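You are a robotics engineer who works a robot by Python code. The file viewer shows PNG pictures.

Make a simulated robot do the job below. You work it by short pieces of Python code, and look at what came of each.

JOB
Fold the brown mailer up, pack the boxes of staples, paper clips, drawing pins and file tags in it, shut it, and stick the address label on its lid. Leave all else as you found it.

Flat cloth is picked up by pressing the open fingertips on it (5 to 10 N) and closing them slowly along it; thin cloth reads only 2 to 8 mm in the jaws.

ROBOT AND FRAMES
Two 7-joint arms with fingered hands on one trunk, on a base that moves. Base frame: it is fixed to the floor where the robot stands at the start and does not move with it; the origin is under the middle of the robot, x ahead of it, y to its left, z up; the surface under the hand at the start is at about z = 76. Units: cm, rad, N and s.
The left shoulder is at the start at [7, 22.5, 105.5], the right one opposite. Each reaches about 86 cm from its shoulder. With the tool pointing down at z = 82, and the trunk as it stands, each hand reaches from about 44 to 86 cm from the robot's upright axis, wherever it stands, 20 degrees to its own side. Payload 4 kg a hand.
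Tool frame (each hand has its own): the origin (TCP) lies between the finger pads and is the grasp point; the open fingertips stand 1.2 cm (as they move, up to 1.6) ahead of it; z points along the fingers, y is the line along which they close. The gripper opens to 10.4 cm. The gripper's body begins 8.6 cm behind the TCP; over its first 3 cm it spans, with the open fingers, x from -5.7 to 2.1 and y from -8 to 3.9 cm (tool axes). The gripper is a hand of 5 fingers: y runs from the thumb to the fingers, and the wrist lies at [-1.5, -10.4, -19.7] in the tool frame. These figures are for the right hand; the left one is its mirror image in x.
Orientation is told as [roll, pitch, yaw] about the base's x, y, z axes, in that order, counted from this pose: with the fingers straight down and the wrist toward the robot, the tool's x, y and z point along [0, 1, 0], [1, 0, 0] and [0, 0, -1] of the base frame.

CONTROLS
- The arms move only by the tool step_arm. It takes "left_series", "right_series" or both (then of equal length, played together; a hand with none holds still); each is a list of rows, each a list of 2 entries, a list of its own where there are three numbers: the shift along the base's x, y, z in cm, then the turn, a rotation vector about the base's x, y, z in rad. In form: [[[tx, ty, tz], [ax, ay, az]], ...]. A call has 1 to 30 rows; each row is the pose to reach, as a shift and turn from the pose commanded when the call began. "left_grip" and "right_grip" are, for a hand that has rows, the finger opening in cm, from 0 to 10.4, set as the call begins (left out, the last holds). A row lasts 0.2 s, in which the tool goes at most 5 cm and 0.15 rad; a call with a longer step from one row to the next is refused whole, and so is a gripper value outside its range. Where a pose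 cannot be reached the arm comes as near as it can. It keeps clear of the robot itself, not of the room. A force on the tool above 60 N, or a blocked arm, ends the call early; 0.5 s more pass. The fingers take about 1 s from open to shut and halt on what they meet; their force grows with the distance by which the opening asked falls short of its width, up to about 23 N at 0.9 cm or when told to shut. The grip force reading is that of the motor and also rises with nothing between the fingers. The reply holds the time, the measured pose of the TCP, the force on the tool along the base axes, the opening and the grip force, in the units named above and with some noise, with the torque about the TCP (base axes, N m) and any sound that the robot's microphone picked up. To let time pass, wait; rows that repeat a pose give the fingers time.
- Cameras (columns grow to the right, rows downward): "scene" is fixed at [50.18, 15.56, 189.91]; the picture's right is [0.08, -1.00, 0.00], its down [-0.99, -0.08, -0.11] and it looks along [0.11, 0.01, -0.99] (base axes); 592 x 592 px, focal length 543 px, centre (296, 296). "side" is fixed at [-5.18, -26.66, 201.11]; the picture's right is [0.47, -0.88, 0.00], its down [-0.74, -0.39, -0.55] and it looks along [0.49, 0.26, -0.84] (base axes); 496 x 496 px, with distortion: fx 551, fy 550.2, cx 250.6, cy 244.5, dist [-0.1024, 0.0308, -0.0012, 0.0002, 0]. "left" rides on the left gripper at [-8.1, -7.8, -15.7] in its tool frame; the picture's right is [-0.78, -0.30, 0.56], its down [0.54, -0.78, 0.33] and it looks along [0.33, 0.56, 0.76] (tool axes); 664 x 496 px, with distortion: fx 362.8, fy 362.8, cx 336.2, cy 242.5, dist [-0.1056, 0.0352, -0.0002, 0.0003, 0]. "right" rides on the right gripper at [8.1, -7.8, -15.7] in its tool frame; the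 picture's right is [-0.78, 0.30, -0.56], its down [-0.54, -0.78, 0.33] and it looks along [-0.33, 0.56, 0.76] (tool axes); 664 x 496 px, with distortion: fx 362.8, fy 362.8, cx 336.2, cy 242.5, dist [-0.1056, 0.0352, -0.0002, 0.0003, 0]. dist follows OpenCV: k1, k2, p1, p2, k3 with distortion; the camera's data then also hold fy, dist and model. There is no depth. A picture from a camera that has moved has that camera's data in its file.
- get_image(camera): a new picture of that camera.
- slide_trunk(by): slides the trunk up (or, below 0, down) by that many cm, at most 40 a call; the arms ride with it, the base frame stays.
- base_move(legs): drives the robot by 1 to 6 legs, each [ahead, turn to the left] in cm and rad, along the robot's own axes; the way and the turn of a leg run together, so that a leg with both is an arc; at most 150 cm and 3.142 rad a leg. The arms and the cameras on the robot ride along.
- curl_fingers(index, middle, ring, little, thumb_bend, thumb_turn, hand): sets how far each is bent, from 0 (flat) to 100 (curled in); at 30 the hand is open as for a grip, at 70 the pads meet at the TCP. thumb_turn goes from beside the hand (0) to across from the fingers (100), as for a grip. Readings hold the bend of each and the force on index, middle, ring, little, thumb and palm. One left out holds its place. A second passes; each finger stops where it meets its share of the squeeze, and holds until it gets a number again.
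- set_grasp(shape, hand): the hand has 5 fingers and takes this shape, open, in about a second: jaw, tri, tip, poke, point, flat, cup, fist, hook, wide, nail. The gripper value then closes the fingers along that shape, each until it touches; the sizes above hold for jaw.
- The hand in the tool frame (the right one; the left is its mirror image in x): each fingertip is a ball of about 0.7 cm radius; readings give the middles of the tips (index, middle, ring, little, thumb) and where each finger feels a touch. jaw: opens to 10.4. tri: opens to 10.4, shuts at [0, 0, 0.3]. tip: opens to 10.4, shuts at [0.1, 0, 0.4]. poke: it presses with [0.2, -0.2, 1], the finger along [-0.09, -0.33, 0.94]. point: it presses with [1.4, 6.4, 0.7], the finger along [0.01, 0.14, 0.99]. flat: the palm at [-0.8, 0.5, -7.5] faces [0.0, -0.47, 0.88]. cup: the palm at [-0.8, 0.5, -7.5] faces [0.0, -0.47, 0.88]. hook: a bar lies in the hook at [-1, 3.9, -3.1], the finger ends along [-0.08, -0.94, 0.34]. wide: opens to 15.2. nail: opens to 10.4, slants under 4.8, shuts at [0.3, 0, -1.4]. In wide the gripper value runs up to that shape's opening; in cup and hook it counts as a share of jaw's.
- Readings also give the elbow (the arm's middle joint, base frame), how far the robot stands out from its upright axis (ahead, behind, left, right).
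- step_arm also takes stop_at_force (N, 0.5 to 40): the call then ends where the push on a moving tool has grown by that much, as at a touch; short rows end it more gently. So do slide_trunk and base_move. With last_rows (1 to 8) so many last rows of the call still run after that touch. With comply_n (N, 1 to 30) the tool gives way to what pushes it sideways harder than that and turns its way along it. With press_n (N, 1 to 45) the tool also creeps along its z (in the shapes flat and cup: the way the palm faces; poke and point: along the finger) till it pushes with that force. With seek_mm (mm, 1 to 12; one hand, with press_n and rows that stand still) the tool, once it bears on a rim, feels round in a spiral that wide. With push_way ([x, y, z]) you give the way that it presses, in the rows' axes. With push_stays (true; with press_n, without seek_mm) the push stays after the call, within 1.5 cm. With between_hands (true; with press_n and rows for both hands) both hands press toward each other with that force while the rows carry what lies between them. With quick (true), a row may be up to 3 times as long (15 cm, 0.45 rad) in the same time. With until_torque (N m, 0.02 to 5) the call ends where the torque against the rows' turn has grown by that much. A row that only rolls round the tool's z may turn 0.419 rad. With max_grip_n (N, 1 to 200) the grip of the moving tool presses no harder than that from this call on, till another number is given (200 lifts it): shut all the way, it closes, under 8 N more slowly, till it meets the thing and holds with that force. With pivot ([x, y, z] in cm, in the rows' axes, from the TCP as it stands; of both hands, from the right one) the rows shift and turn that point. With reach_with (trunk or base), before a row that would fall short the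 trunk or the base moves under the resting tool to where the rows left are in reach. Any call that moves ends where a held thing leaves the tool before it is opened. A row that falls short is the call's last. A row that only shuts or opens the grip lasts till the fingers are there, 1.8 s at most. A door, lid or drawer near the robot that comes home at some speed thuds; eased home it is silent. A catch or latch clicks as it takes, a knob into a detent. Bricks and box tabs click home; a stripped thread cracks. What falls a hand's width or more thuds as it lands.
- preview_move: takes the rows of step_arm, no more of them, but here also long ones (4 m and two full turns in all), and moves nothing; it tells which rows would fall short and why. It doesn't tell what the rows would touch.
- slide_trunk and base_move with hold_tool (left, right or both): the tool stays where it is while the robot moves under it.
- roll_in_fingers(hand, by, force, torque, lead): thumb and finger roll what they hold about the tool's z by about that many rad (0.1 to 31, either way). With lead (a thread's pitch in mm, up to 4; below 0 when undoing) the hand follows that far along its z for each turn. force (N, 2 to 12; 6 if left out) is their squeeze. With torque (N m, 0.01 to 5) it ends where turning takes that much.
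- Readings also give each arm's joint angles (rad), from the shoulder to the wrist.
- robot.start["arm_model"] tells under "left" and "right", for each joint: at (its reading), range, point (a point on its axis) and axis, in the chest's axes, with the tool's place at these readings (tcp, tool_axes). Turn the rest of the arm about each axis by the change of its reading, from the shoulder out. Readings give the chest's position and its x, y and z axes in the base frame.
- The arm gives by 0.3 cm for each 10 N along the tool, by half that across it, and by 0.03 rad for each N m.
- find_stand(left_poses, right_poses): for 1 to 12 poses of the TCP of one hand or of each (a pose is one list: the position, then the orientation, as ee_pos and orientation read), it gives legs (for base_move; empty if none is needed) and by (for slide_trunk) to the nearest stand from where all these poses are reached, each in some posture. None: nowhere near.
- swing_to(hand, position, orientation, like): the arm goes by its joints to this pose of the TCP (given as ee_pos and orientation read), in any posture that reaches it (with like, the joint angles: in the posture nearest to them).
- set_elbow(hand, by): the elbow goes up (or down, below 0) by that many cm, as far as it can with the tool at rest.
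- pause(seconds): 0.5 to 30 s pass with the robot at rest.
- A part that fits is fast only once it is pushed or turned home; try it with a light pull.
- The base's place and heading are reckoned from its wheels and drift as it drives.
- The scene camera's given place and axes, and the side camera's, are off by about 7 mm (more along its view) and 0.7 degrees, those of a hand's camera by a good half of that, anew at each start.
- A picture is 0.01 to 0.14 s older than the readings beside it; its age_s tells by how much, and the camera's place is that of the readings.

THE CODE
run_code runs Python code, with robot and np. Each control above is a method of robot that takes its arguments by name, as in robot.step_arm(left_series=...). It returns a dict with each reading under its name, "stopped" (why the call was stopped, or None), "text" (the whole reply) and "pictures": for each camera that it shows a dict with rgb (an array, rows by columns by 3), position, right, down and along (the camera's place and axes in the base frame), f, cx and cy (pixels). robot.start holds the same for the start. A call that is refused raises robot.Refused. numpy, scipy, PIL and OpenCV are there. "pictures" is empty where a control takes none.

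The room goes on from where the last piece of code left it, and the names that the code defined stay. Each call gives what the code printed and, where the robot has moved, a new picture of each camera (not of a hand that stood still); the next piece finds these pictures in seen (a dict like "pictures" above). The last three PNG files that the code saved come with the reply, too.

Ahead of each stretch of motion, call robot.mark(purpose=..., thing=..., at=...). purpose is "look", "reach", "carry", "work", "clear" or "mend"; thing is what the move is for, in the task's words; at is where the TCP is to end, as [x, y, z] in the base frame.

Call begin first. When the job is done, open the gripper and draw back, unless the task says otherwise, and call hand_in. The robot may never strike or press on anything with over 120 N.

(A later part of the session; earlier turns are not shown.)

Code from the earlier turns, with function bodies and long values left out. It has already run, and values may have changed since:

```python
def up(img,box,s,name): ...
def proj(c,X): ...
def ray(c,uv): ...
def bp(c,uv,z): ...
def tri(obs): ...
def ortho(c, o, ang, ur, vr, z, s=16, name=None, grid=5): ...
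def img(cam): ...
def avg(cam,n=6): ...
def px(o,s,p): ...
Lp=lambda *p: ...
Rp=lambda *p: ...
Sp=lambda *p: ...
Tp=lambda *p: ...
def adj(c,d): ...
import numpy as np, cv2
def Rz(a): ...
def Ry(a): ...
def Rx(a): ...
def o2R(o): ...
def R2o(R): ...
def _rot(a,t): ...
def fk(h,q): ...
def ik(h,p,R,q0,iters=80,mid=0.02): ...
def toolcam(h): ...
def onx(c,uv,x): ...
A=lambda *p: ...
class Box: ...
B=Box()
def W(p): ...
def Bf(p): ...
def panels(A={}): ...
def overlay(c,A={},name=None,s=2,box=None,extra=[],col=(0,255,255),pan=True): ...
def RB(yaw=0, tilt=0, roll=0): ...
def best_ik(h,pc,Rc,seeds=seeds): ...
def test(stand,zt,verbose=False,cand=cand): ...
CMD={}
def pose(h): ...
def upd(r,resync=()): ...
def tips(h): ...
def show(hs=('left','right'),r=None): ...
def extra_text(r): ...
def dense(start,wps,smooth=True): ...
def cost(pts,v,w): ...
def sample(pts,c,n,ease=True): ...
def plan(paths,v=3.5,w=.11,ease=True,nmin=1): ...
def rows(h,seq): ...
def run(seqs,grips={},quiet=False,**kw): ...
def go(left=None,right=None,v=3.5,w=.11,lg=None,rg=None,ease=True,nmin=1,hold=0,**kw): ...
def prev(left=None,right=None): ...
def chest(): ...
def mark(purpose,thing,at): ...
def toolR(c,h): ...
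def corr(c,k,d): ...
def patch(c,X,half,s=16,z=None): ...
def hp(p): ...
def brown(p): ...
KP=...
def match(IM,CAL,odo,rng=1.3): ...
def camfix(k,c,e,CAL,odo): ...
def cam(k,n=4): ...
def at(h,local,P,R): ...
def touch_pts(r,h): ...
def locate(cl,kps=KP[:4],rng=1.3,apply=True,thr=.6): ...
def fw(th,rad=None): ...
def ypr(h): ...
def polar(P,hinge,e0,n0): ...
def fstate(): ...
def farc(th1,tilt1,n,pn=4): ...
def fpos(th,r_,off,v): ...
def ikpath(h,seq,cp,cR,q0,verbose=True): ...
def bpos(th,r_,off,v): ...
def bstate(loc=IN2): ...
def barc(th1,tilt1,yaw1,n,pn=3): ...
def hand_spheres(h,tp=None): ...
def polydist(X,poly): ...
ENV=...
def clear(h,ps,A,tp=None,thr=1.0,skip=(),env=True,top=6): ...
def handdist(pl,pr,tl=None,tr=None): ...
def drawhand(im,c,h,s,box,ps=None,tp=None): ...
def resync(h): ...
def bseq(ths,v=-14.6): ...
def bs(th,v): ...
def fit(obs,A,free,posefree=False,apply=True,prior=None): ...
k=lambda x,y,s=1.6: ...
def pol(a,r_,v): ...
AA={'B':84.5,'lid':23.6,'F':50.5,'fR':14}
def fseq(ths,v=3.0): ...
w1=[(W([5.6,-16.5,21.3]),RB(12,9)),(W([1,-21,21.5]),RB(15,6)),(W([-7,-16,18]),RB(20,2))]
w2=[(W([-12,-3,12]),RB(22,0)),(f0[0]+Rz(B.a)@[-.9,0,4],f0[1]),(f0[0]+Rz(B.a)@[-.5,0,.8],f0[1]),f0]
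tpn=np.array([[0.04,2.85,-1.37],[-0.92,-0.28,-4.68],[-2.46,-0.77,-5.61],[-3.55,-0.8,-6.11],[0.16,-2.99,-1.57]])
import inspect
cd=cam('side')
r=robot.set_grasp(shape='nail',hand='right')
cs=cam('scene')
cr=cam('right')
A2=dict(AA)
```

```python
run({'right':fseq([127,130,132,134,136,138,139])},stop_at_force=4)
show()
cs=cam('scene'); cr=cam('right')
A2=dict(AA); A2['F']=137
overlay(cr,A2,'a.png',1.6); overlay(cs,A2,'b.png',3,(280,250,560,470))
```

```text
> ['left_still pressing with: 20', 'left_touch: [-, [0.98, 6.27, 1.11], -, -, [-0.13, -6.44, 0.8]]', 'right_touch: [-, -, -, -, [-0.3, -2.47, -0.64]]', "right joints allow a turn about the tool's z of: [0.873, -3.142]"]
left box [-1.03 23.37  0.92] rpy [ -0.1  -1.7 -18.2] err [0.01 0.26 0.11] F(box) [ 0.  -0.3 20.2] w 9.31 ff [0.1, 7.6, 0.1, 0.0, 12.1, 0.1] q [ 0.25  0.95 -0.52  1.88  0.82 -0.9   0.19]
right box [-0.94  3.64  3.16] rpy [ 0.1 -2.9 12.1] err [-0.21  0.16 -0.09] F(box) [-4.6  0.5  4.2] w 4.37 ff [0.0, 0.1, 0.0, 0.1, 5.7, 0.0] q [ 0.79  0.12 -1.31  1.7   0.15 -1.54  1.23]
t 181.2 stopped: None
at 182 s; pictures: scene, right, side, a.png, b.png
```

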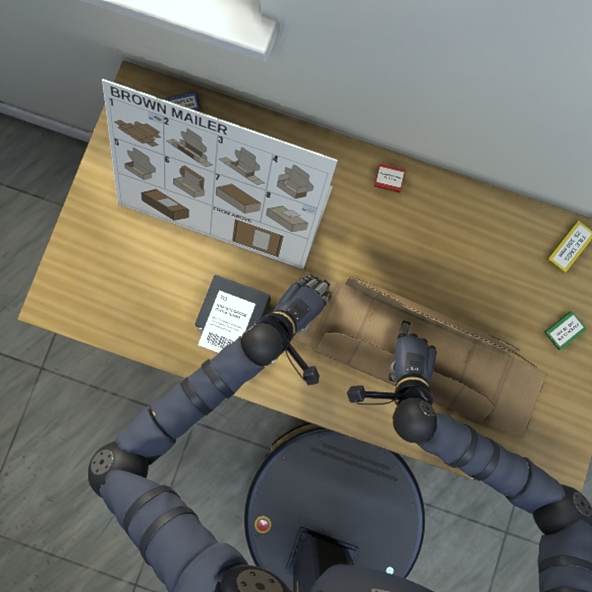

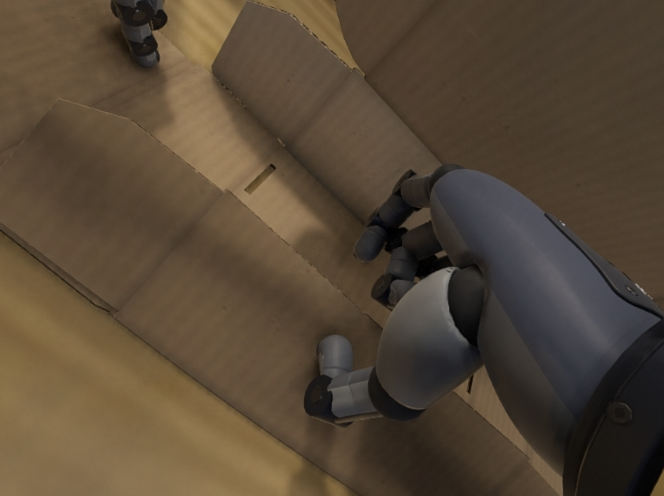

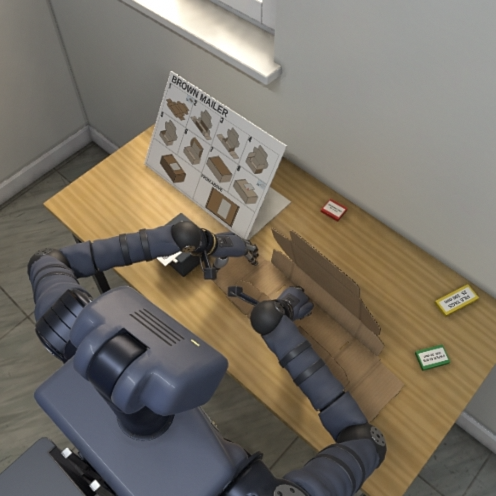

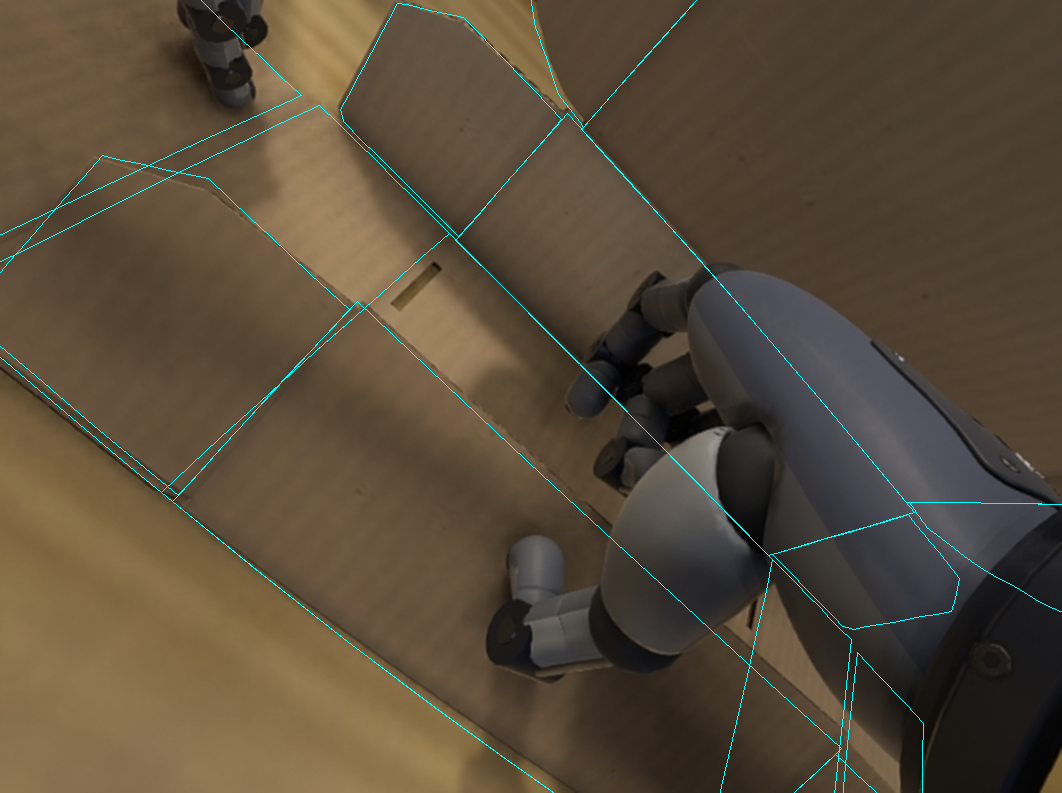

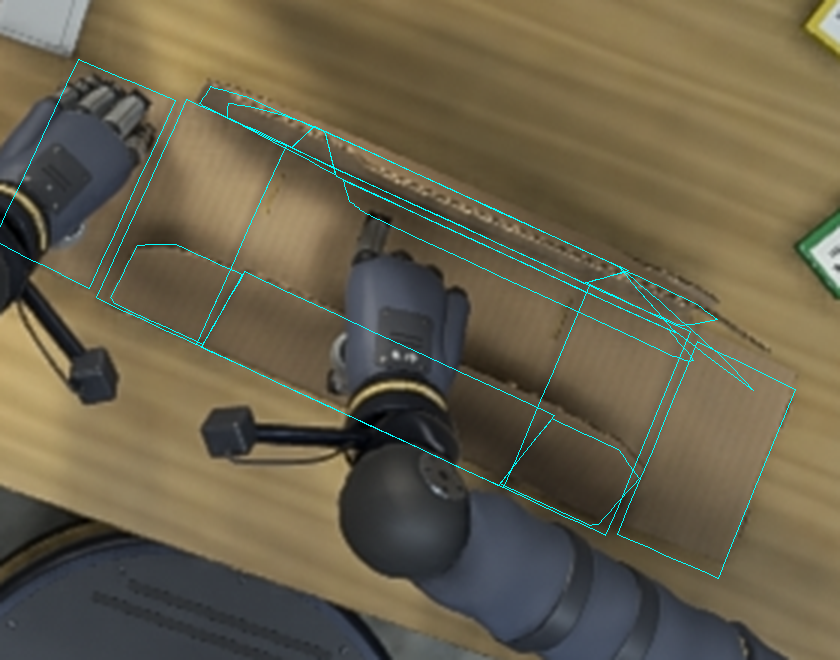

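```python
r=robot.pause(seconds=22); upd(r); show()
run({'right':fseq([136,130,122,112,102,92,84,78,73])})
show()
cs=cam('scene'); cr=cam('right'); cd=cam('side')
A2=dict(AA); A2['F']=83
overlay(cr,A2,'a.png',1.6); overlay(cs,A2,'b.png',3,(280,250,560,470))
```

```text
left box [-1.14 23.25  0.9 ] rpy [ -0.2  -1.8 -18.3] err [-0.1   0.13  0.09] F(box) [-0.7 -0.9 20.1] w 9.29 ff [0.0, 8.3, 0.0, 0.0, 11.9, 0.0] q [ 0.24  0.95 -0.52  1.88  0.83 -0.9   0.19]
right box [-0.92  3.7   3.11] rpy [ 0.1 -2.9 12. ] err [-0.19  0.22 -0.14] F(box) [-2.3  1.6  2.8] w 4.36 ff [0.0, 0.0, 0.0, 0.0, 4.1, 0.0] q [ 0.79  0.12 -1.31  1.7   0.14 -1.54  1.23]
t 206.3 stopped: None
  > ['left_still pressing with: 20', 'left_touch: [-, [0.99, 6.27, 1.17], -, -, [-0.07, -6.47, 0.75]]', "right joints allow a turn about the tool's z of: [1.745, -3.84]"]
left box [-1.12 23.23  0.91] rpy [ -0.1  -2.1 -18.4] err [-0.08  0.12  0.1 ] F(box) [-2.  -1.  20.7] w 9.3 ff [0.0, 9.7, 0.1, 0.1, 11.4, 0.0] q [ 0.24  0.96 -0.52  1.89  0.83 -0.89  0.18]
right box [-7.59  3.84  4.11] rpy [ 0.2  1.2 19. ] err [ 0.1   0.02 -0.18] F(box) [-0.4 -0.6 -0.8] w 4.34 ff [0.1, 0.0, 0.0, 0.1, 0.1, 0.0] q [ 0.76  0.13 -1.35  1.87  0.2  -1.64  1.2 ]
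t 208.5 stopped: None
at 210 s; pictures: scene, right, side, a.png, b.png
```

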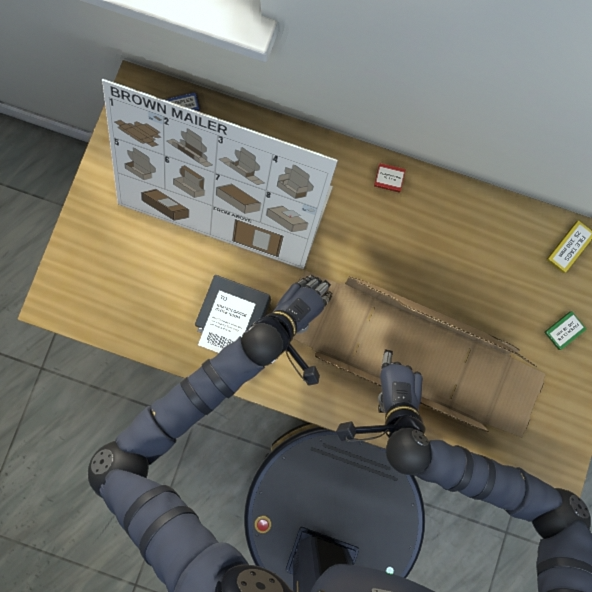

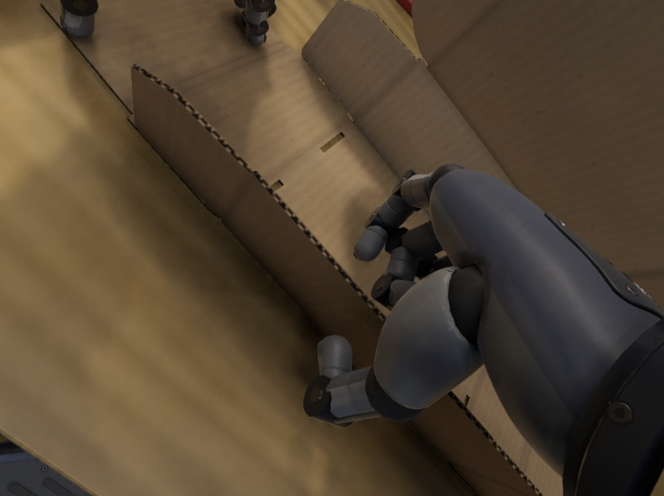

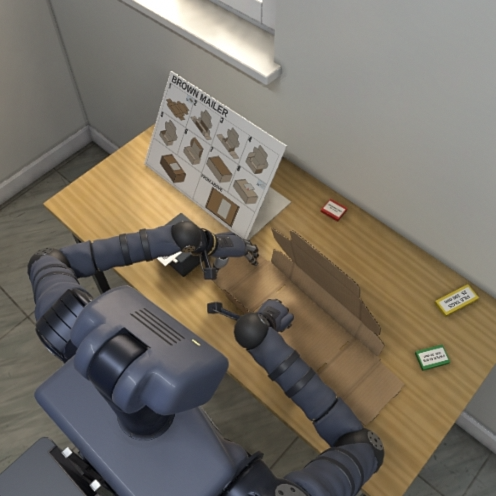

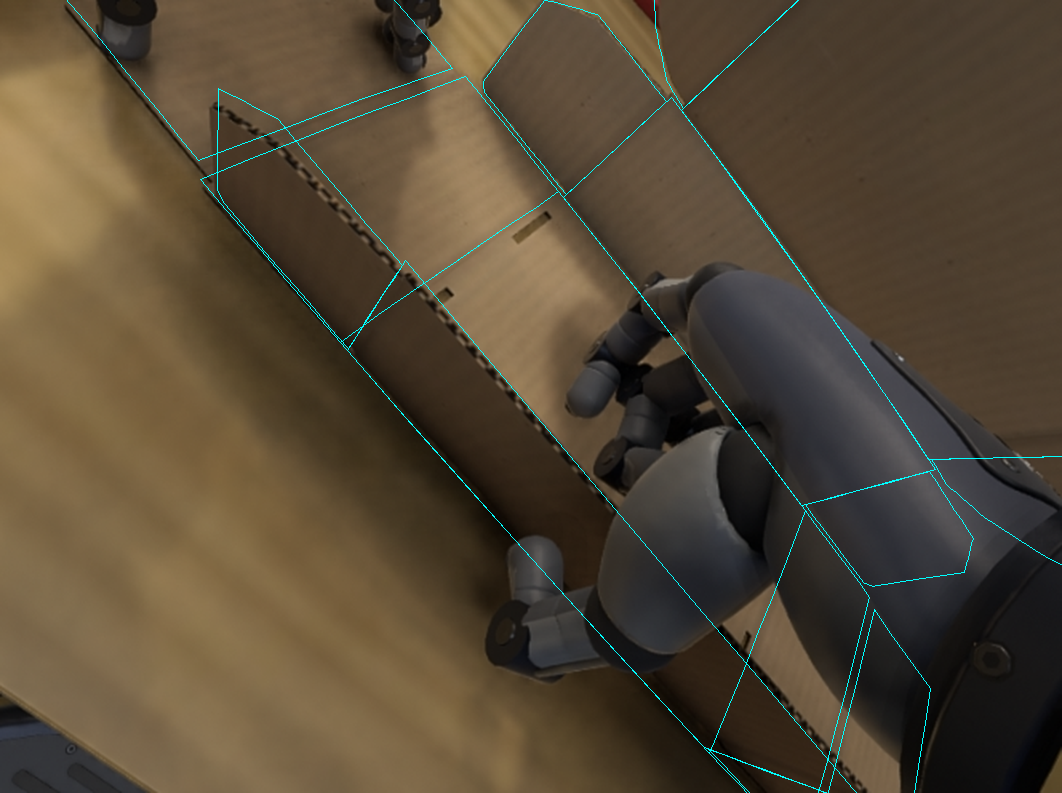

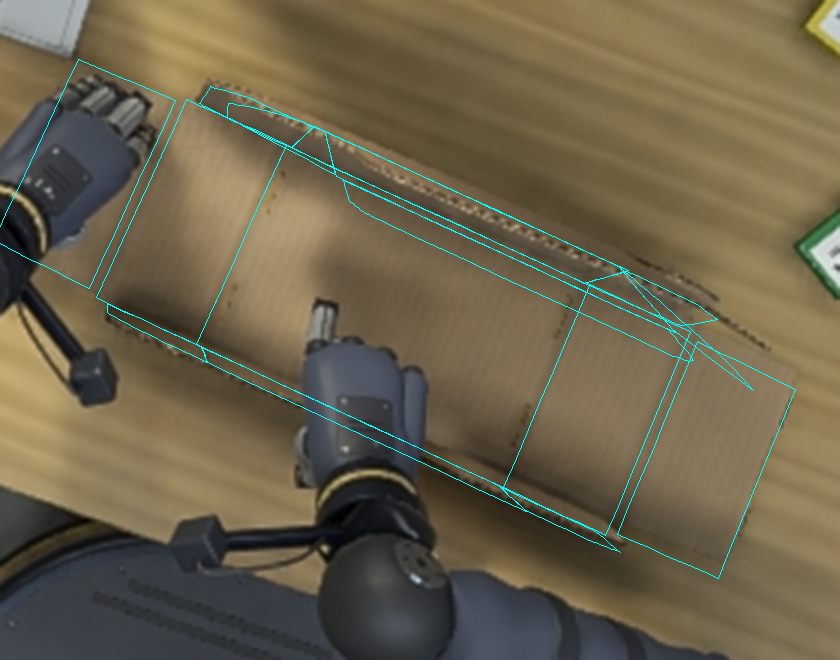

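```python
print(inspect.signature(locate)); print(KP)
cl=cam('left')
locate([cs,cr,cl],KP[:4],True)
overlay(cr,A2,'a.png',1.6); overlay(cl,A2,'b.png',1.6); overlay(cd,A2,'c.png',4,(200,200,430,440))
P=panels(A2)
for k_ in P: print(k_, np.round(P[k_],1).tolist())
```

```text
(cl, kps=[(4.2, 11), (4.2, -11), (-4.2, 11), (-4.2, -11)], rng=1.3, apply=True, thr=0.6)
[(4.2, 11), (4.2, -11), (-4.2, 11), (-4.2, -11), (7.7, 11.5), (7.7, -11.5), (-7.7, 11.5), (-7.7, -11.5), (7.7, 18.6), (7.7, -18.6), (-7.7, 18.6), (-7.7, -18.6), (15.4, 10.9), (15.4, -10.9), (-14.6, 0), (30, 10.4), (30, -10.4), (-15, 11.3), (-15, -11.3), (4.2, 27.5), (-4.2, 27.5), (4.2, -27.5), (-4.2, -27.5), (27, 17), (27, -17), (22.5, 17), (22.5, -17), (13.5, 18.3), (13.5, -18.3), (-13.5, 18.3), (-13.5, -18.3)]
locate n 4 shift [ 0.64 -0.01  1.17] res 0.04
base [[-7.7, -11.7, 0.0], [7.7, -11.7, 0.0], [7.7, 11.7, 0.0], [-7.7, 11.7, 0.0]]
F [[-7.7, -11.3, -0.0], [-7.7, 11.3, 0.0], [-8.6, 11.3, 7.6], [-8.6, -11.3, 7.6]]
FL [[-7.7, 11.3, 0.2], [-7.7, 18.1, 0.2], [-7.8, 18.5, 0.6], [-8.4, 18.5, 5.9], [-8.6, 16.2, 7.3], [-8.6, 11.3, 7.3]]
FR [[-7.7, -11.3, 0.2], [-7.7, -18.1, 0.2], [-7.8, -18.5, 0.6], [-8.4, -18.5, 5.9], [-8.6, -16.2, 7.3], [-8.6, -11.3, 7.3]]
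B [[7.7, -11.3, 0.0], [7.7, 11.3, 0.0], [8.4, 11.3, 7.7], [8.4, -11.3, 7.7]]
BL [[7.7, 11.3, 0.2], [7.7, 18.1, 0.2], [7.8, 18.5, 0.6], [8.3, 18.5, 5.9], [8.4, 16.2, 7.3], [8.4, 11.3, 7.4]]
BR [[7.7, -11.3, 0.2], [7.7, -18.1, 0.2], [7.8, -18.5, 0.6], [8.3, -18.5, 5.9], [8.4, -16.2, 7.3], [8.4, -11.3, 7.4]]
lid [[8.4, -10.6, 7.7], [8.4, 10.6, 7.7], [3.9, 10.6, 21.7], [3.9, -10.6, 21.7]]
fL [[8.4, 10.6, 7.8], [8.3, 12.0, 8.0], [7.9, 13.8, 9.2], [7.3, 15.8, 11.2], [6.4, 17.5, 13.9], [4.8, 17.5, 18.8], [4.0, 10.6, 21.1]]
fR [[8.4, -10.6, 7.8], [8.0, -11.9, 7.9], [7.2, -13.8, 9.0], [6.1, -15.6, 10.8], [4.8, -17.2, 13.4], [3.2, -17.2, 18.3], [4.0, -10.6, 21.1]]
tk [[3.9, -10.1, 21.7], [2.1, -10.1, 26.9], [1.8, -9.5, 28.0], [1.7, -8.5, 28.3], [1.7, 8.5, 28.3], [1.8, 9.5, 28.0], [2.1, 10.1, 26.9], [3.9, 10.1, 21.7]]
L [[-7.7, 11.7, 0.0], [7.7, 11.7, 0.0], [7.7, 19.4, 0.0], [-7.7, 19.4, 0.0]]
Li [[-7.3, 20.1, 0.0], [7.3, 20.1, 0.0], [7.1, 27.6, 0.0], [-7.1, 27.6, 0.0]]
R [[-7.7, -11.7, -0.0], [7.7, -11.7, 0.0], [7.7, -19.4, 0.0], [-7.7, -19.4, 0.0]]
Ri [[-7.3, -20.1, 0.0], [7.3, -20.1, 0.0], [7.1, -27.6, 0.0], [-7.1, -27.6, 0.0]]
at 212 s; pictures: a.png, b.png, c.png
```

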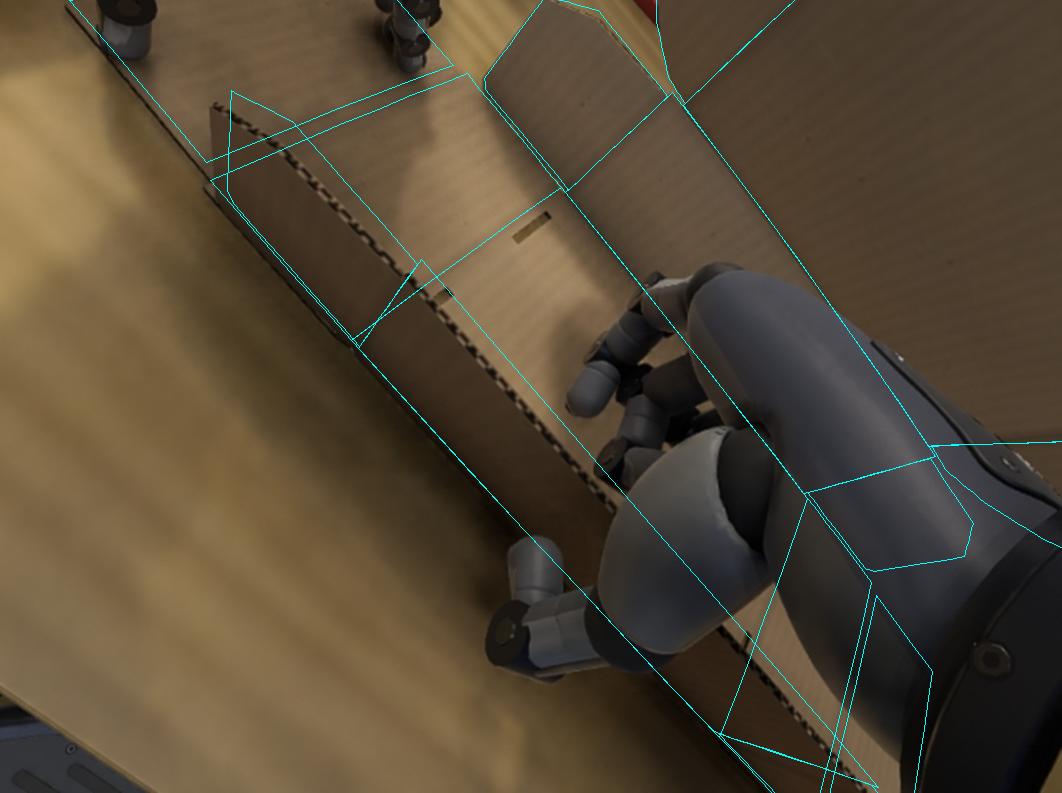

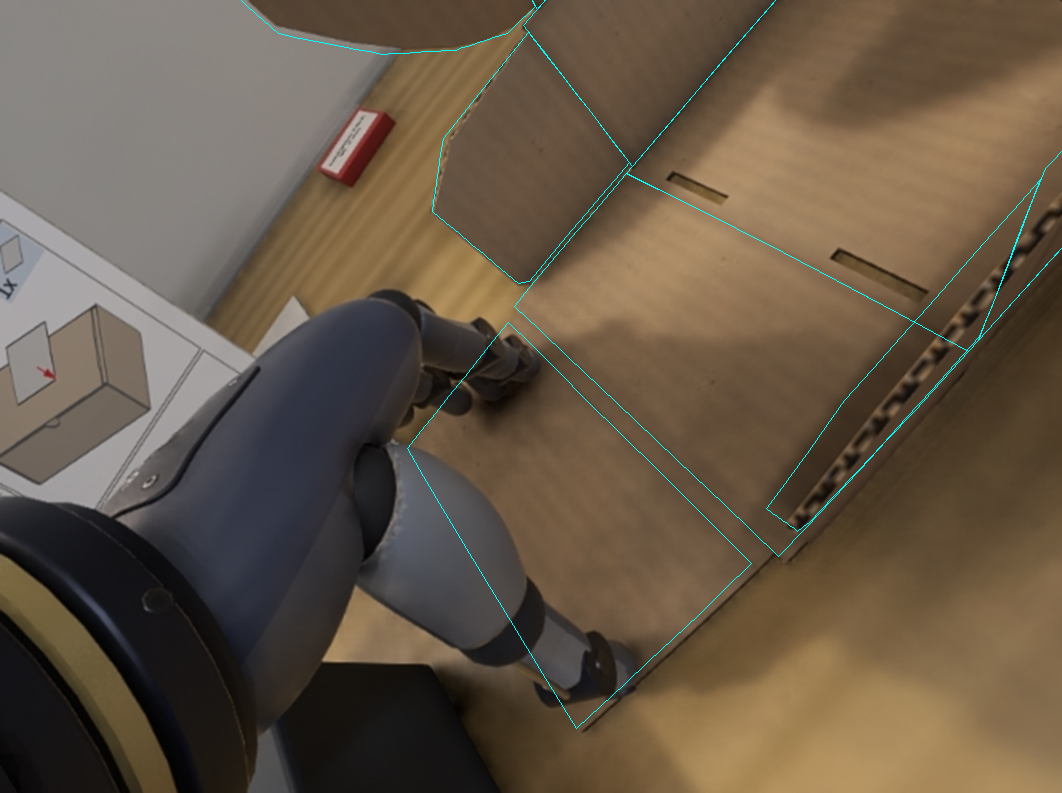

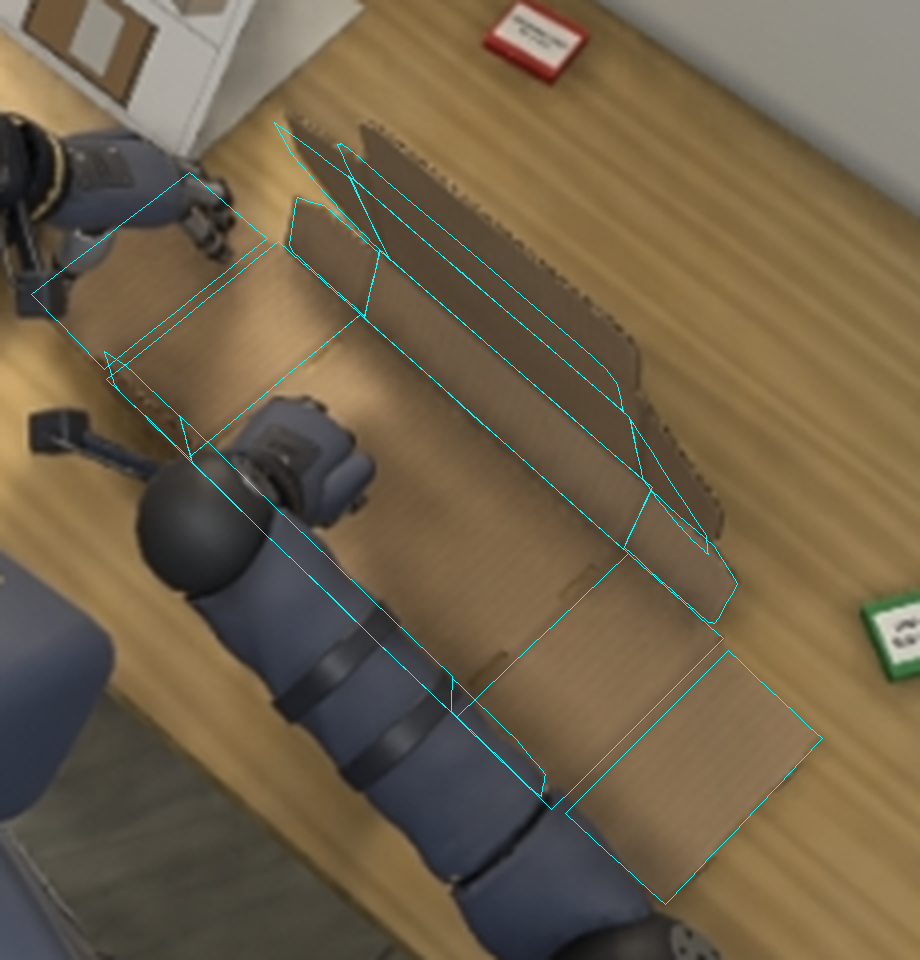

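```python
sd=lambda x,y:(200+x/4,200+y/4)
obs=[(cr,k(215,104),'FL',3),(cr,k(330,205),'FL',(4,5)),(cr,k(470,345),'F',(2,3)),(cr,k(565,452),'F',(2,3)),(cr,k(810,738),'F',(2,3)),
     (cl,k(797,524),'FL',3),(cl,k(1000,283),'FL',(4,5)),
     (cl,k(435,211),'BL',3),(cr,k(600,14),'BL',4),
     (cd,sd(362,127),'tk',5),(cd,sd(636,350),'tk',2),(cd,sd(500,228),'tk',(3,4)),(cd,sd(288,116),'fL',5),(cd,sd(722,510),'fR',5)]
AA=fit(obs,A2,['F','B','lid','fR','tk','FL'])
overlay(cr,AA,'a.png',1.6); overlay(cs,AA,'b.png',3,(280,250,560,470)); overlay(cd,AA,'c.png',4,(200,200,430,440))
```

```text
{'F': 78.4, 'B': 83.6, 'lid': 20.1, 'fR': 11.5, 'tk': 0.5, 'FL': -1.2} pose  res(mm) [-0.7 -1.   1.2 -0.5 -0.7  0.9 -0.9  1.4 -0.2 -1.4 -0.1 -0.2 -1.5  0.7
 -2.5 -2.9 -1.3  2.8 -0.8 -3.3  0.9  4.5]
at 212 s; pictures: a.png, b.png, c.png
```

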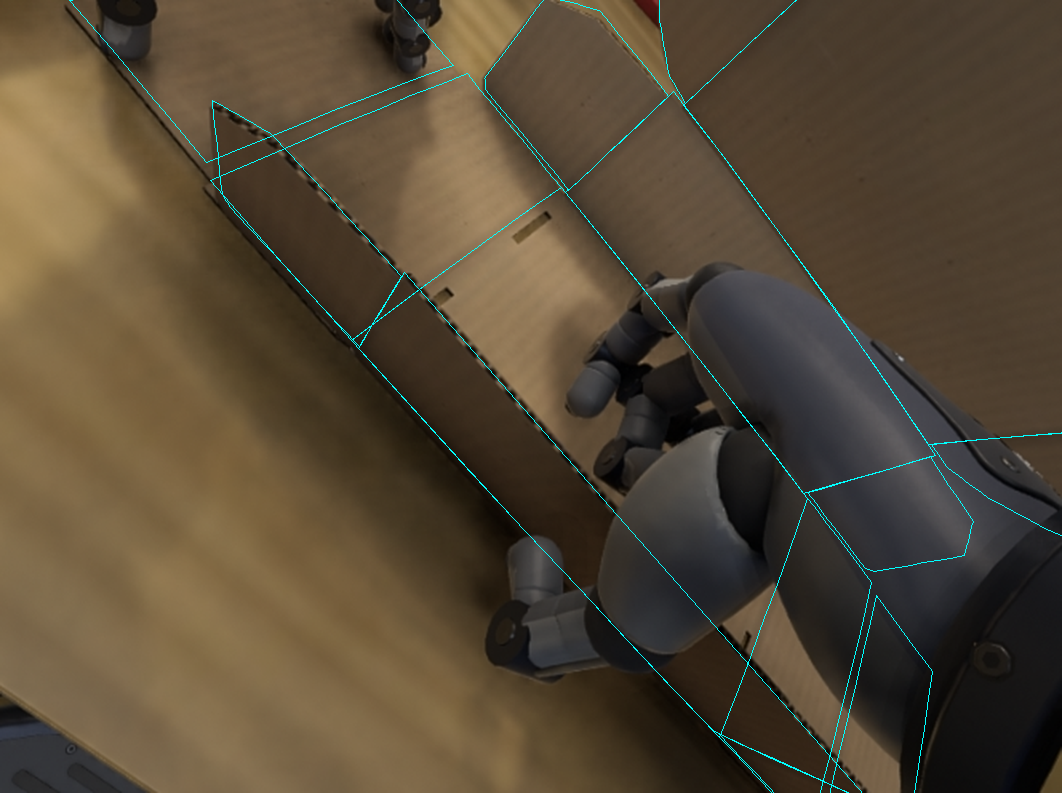

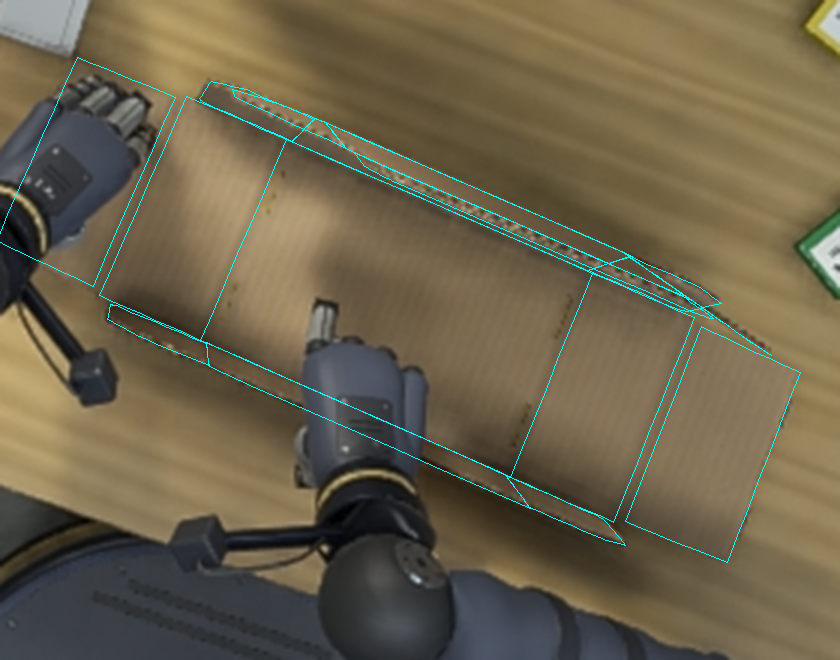

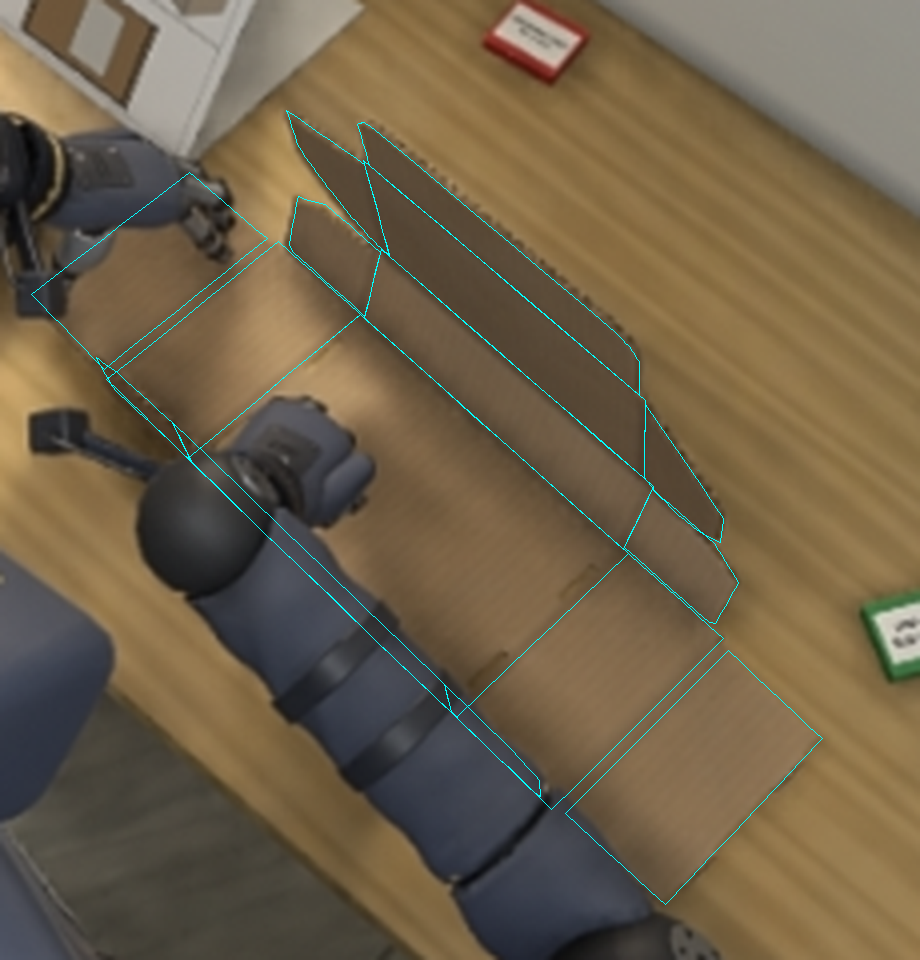

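```python
AA={'F':78.4,'B':83.6,'lid':20,'fR':11.5}
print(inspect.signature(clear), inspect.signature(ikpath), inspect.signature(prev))
PT=np.array([1.39,6.3,0.0])
def earpt(wall,side,e,r_,off,h,wa=90):
    # point beside the outer face of an ear; wall 'F'/'B', side +1 left / -1 right
    su=1 if wall=='B' else -1; a=np.radians(e); w=np.radians(wa)
    d=r_*np.sin(a)-off*np.cos(a)      # inward from wall plane
    s=r_*np.cos(a)+off*np.sin(a)      # outward along v
    return np.array([su*(7.7+h*np.cos(w)-d*np.sin(w)), side*(11.3+s), h*np.sin(w)+d*np.cos(w)])
def bseq(es):
    return [at('right',PT,W(earpt('B',-1,e,np.interp(e,[0,90,160],[5.9,5.7,5.9]),.85,2.0,88)),RB(np.interp(e,[0,160],[0,-8]),0,np.interp(e,[0,160],[35,32]))) for e in es]
st=at('right',PT,W([10.5,-23,9]),RB(0,0,30))
p0,R0_=pose('right')
w1=[(p0+[0,0,7.5],R0_),(W([-5,-9,14]),RB(10,0,10)),st]
print([np.round(Bf(p),1) for p,R in w1]); print([np.round(Bf(p),1) for p,R in bseq([-10,0,45,90,135,160])])
print(clear('right',dense([CMD['right']]+w1) if False else w1,AA))
prev(None,w1+bseq([-10,0,45,90,135,160]))
print(hand_spheres('right'))
```

```text
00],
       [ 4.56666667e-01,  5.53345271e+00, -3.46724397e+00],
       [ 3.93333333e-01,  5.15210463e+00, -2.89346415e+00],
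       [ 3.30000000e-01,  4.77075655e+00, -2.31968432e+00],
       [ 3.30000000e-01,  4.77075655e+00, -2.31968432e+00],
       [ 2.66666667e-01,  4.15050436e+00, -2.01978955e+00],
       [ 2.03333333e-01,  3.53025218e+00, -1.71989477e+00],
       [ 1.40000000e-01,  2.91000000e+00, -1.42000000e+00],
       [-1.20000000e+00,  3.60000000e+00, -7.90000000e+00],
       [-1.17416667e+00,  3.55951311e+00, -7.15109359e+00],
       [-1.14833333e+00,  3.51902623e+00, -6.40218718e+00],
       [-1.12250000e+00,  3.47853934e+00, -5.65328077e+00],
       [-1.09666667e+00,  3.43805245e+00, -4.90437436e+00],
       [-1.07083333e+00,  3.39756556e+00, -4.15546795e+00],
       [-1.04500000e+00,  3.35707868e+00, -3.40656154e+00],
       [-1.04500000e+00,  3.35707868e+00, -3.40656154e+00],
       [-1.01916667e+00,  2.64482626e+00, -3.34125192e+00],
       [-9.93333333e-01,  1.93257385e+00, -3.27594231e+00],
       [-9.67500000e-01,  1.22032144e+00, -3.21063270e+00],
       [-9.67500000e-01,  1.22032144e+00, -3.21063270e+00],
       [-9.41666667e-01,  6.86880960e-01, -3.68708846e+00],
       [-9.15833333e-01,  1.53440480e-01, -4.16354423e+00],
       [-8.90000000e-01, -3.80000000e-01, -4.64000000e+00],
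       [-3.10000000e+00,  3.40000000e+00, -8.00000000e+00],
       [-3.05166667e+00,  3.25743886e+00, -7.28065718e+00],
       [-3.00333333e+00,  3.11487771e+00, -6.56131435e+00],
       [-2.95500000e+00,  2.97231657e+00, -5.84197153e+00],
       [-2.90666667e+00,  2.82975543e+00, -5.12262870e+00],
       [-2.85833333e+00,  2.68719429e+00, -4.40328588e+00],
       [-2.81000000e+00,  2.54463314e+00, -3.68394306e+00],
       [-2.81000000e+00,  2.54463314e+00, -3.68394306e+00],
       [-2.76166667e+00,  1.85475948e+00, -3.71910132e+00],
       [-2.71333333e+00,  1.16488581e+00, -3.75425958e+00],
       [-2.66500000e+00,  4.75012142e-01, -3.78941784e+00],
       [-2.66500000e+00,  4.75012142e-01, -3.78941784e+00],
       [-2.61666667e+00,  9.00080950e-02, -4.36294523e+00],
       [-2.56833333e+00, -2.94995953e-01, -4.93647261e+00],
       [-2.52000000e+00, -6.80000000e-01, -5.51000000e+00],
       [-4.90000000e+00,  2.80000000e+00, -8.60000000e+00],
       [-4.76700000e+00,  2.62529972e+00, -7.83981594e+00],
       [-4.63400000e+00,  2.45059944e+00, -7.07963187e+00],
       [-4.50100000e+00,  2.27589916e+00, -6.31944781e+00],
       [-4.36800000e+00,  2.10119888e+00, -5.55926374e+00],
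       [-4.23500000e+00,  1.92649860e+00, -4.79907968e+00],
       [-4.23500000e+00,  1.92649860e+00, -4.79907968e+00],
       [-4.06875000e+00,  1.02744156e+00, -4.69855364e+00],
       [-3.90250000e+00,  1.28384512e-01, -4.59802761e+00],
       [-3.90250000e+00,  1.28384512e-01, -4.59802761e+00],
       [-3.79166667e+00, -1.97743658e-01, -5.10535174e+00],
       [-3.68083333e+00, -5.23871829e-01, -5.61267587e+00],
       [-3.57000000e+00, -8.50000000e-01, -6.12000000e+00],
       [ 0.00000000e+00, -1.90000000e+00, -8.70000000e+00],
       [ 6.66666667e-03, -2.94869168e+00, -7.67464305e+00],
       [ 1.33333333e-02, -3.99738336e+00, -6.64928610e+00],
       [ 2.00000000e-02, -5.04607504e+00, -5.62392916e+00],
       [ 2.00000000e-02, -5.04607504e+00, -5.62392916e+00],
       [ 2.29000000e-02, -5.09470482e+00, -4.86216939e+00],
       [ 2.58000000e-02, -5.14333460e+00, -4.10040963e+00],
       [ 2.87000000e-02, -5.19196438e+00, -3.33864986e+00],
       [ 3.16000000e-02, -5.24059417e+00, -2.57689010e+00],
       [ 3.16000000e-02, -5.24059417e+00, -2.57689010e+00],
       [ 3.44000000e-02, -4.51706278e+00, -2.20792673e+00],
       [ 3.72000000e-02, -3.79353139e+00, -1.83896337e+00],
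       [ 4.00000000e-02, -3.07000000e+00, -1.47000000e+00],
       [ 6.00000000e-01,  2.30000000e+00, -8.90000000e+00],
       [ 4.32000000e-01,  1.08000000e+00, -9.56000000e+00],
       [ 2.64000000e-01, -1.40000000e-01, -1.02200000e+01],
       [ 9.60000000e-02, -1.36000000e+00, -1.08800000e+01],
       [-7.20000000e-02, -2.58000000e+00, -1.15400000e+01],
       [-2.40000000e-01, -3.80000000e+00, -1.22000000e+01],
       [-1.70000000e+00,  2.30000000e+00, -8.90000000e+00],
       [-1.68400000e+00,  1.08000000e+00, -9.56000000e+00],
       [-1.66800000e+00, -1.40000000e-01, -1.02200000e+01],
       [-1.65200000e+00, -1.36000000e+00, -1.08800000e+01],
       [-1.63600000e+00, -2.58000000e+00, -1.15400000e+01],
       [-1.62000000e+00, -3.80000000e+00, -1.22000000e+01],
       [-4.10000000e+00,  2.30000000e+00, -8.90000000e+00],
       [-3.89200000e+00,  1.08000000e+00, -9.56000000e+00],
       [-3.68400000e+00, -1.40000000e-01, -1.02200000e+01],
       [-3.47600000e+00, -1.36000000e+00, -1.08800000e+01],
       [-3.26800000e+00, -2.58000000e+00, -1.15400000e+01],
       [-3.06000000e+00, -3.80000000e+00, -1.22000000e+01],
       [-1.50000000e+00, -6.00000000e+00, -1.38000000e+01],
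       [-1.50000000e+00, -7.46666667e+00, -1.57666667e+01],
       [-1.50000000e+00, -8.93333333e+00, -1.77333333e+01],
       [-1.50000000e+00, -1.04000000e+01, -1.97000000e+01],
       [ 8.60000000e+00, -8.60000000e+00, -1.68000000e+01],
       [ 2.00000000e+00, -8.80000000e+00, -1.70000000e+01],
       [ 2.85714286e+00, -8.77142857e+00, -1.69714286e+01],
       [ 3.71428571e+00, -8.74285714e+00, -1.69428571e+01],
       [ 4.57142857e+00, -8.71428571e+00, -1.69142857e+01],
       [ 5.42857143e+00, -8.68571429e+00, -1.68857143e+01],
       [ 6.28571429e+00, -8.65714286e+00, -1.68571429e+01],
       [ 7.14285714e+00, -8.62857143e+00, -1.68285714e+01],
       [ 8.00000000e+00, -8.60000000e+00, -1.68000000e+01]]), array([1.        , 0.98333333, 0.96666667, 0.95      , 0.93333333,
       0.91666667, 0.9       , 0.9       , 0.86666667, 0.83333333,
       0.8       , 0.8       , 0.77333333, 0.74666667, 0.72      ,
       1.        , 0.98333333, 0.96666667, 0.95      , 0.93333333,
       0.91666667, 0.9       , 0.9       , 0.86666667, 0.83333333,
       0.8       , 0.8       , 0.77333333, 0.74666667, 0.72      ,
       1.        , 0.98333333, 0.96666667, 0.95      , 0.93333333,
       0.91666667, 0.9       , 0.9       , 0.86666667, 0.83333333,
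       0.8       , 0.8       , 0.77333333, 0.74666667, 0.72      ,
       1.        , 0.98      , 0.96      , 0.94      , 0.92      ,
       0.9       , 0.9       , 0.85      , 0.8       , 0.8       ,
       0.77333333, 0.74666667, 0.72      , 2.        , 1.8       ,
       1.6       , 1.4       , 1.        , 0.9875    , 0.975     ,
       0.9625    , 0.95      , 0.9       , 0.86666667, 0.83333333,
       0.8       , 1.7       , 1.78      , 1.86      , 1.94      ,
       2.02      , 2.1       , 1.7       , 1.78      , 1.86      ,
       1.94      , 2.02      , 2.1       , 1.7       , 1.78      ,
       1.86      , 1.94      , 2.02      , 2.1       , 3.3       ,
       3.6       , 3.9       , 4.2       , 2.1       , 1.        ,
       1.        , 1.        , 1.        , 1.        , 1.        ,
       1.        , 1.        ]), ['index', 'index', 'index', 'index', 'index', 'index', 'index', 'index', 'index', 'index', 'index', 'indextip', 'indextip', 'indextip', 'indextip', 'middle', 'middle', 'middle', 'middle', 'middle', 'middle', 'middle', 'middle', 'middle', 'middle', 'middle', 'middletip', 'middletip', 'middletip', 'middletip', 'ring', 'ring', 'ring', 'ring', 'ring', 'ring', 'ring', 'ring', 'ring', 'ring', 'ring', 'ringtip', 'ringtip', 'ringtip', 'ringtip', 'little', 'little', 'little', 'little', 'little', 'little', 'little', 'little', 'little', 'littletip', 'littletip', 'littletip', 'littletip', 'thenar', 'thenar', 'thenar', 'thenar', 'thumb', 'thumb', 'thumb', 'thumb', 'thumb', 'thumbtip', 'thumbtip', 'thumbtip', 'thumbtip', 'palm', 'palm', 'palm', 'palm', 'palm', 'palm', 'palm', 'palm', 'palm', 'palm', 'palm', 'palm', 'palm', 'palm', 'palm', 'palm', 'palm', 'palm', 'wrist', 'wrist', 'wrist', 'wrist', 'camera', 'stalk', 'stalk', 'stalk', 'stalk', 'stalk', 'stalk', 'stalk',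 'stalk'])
at 214 s; pictures: scene, side
```

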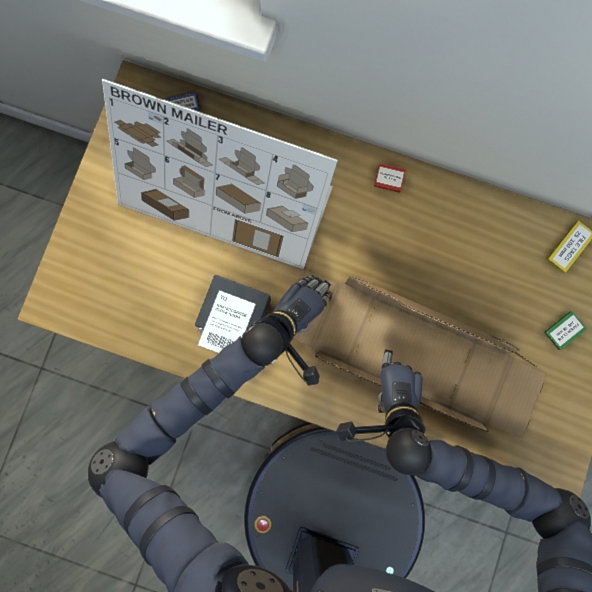

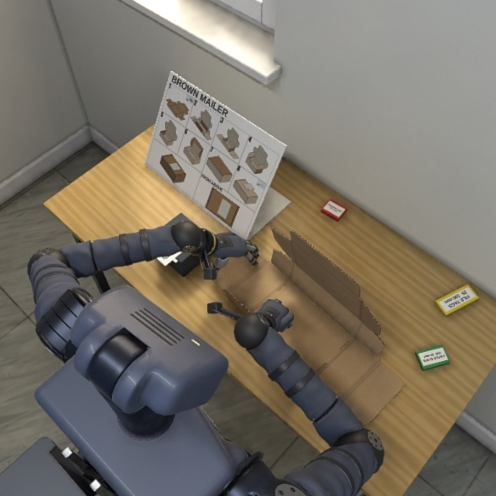

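```python
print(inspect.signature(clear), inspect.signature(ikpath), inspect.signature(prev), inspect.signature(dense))
print([np.round(Bf(p),1) for p,R in w1]); print([np.round(Bf(p),1) for p,R in bseq([-10,0,45,90,135,160])])
print(clear('right',w1,AA))
print(prev(None,w1+bseq([-10,0,45,90,135,160])))
print(tpn, ENV)
```

```text
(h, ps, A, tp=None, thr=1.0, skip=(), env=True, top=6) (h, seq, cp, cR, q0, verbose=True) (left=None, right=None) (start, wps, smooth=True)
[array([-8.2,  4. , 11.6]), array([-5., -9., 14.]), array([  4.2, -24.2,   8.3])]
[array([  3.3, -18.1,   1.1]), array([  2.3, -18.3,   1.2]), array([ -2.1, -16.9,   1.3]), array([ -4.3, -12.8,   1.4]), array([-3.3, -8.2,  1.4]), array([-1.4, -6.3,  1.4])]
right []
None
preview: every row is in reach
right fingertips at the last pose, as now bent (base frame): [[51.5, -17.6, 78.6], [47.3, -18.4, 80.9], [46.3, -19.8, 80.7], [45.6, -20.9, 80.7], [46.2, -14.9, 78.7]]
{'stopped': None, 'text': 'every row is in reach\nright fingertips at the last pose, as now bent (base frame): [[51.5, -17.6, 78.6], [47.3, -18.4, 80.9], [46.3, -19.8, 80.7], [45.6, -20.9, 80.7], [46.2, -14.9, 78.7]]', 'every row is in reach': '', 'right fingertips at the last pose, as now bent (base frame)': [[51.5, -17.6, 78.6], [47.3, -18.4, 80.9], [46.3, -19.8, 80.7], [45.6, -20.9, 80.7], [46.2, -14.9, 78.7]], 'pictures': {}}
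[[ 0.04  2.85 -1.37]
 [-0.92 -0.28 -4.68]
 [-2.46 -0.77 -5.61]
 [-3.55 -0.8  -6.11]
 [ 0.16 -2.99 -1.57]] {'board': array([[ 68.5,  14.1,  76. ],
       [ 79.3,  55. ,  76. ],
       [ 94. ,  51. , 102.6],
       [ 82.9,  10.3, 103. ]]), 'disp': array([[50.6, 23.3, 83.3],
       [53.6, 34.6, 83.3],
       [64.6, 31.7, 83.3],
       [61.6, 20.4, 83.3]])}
at 216 s; pictures: scene, side
```

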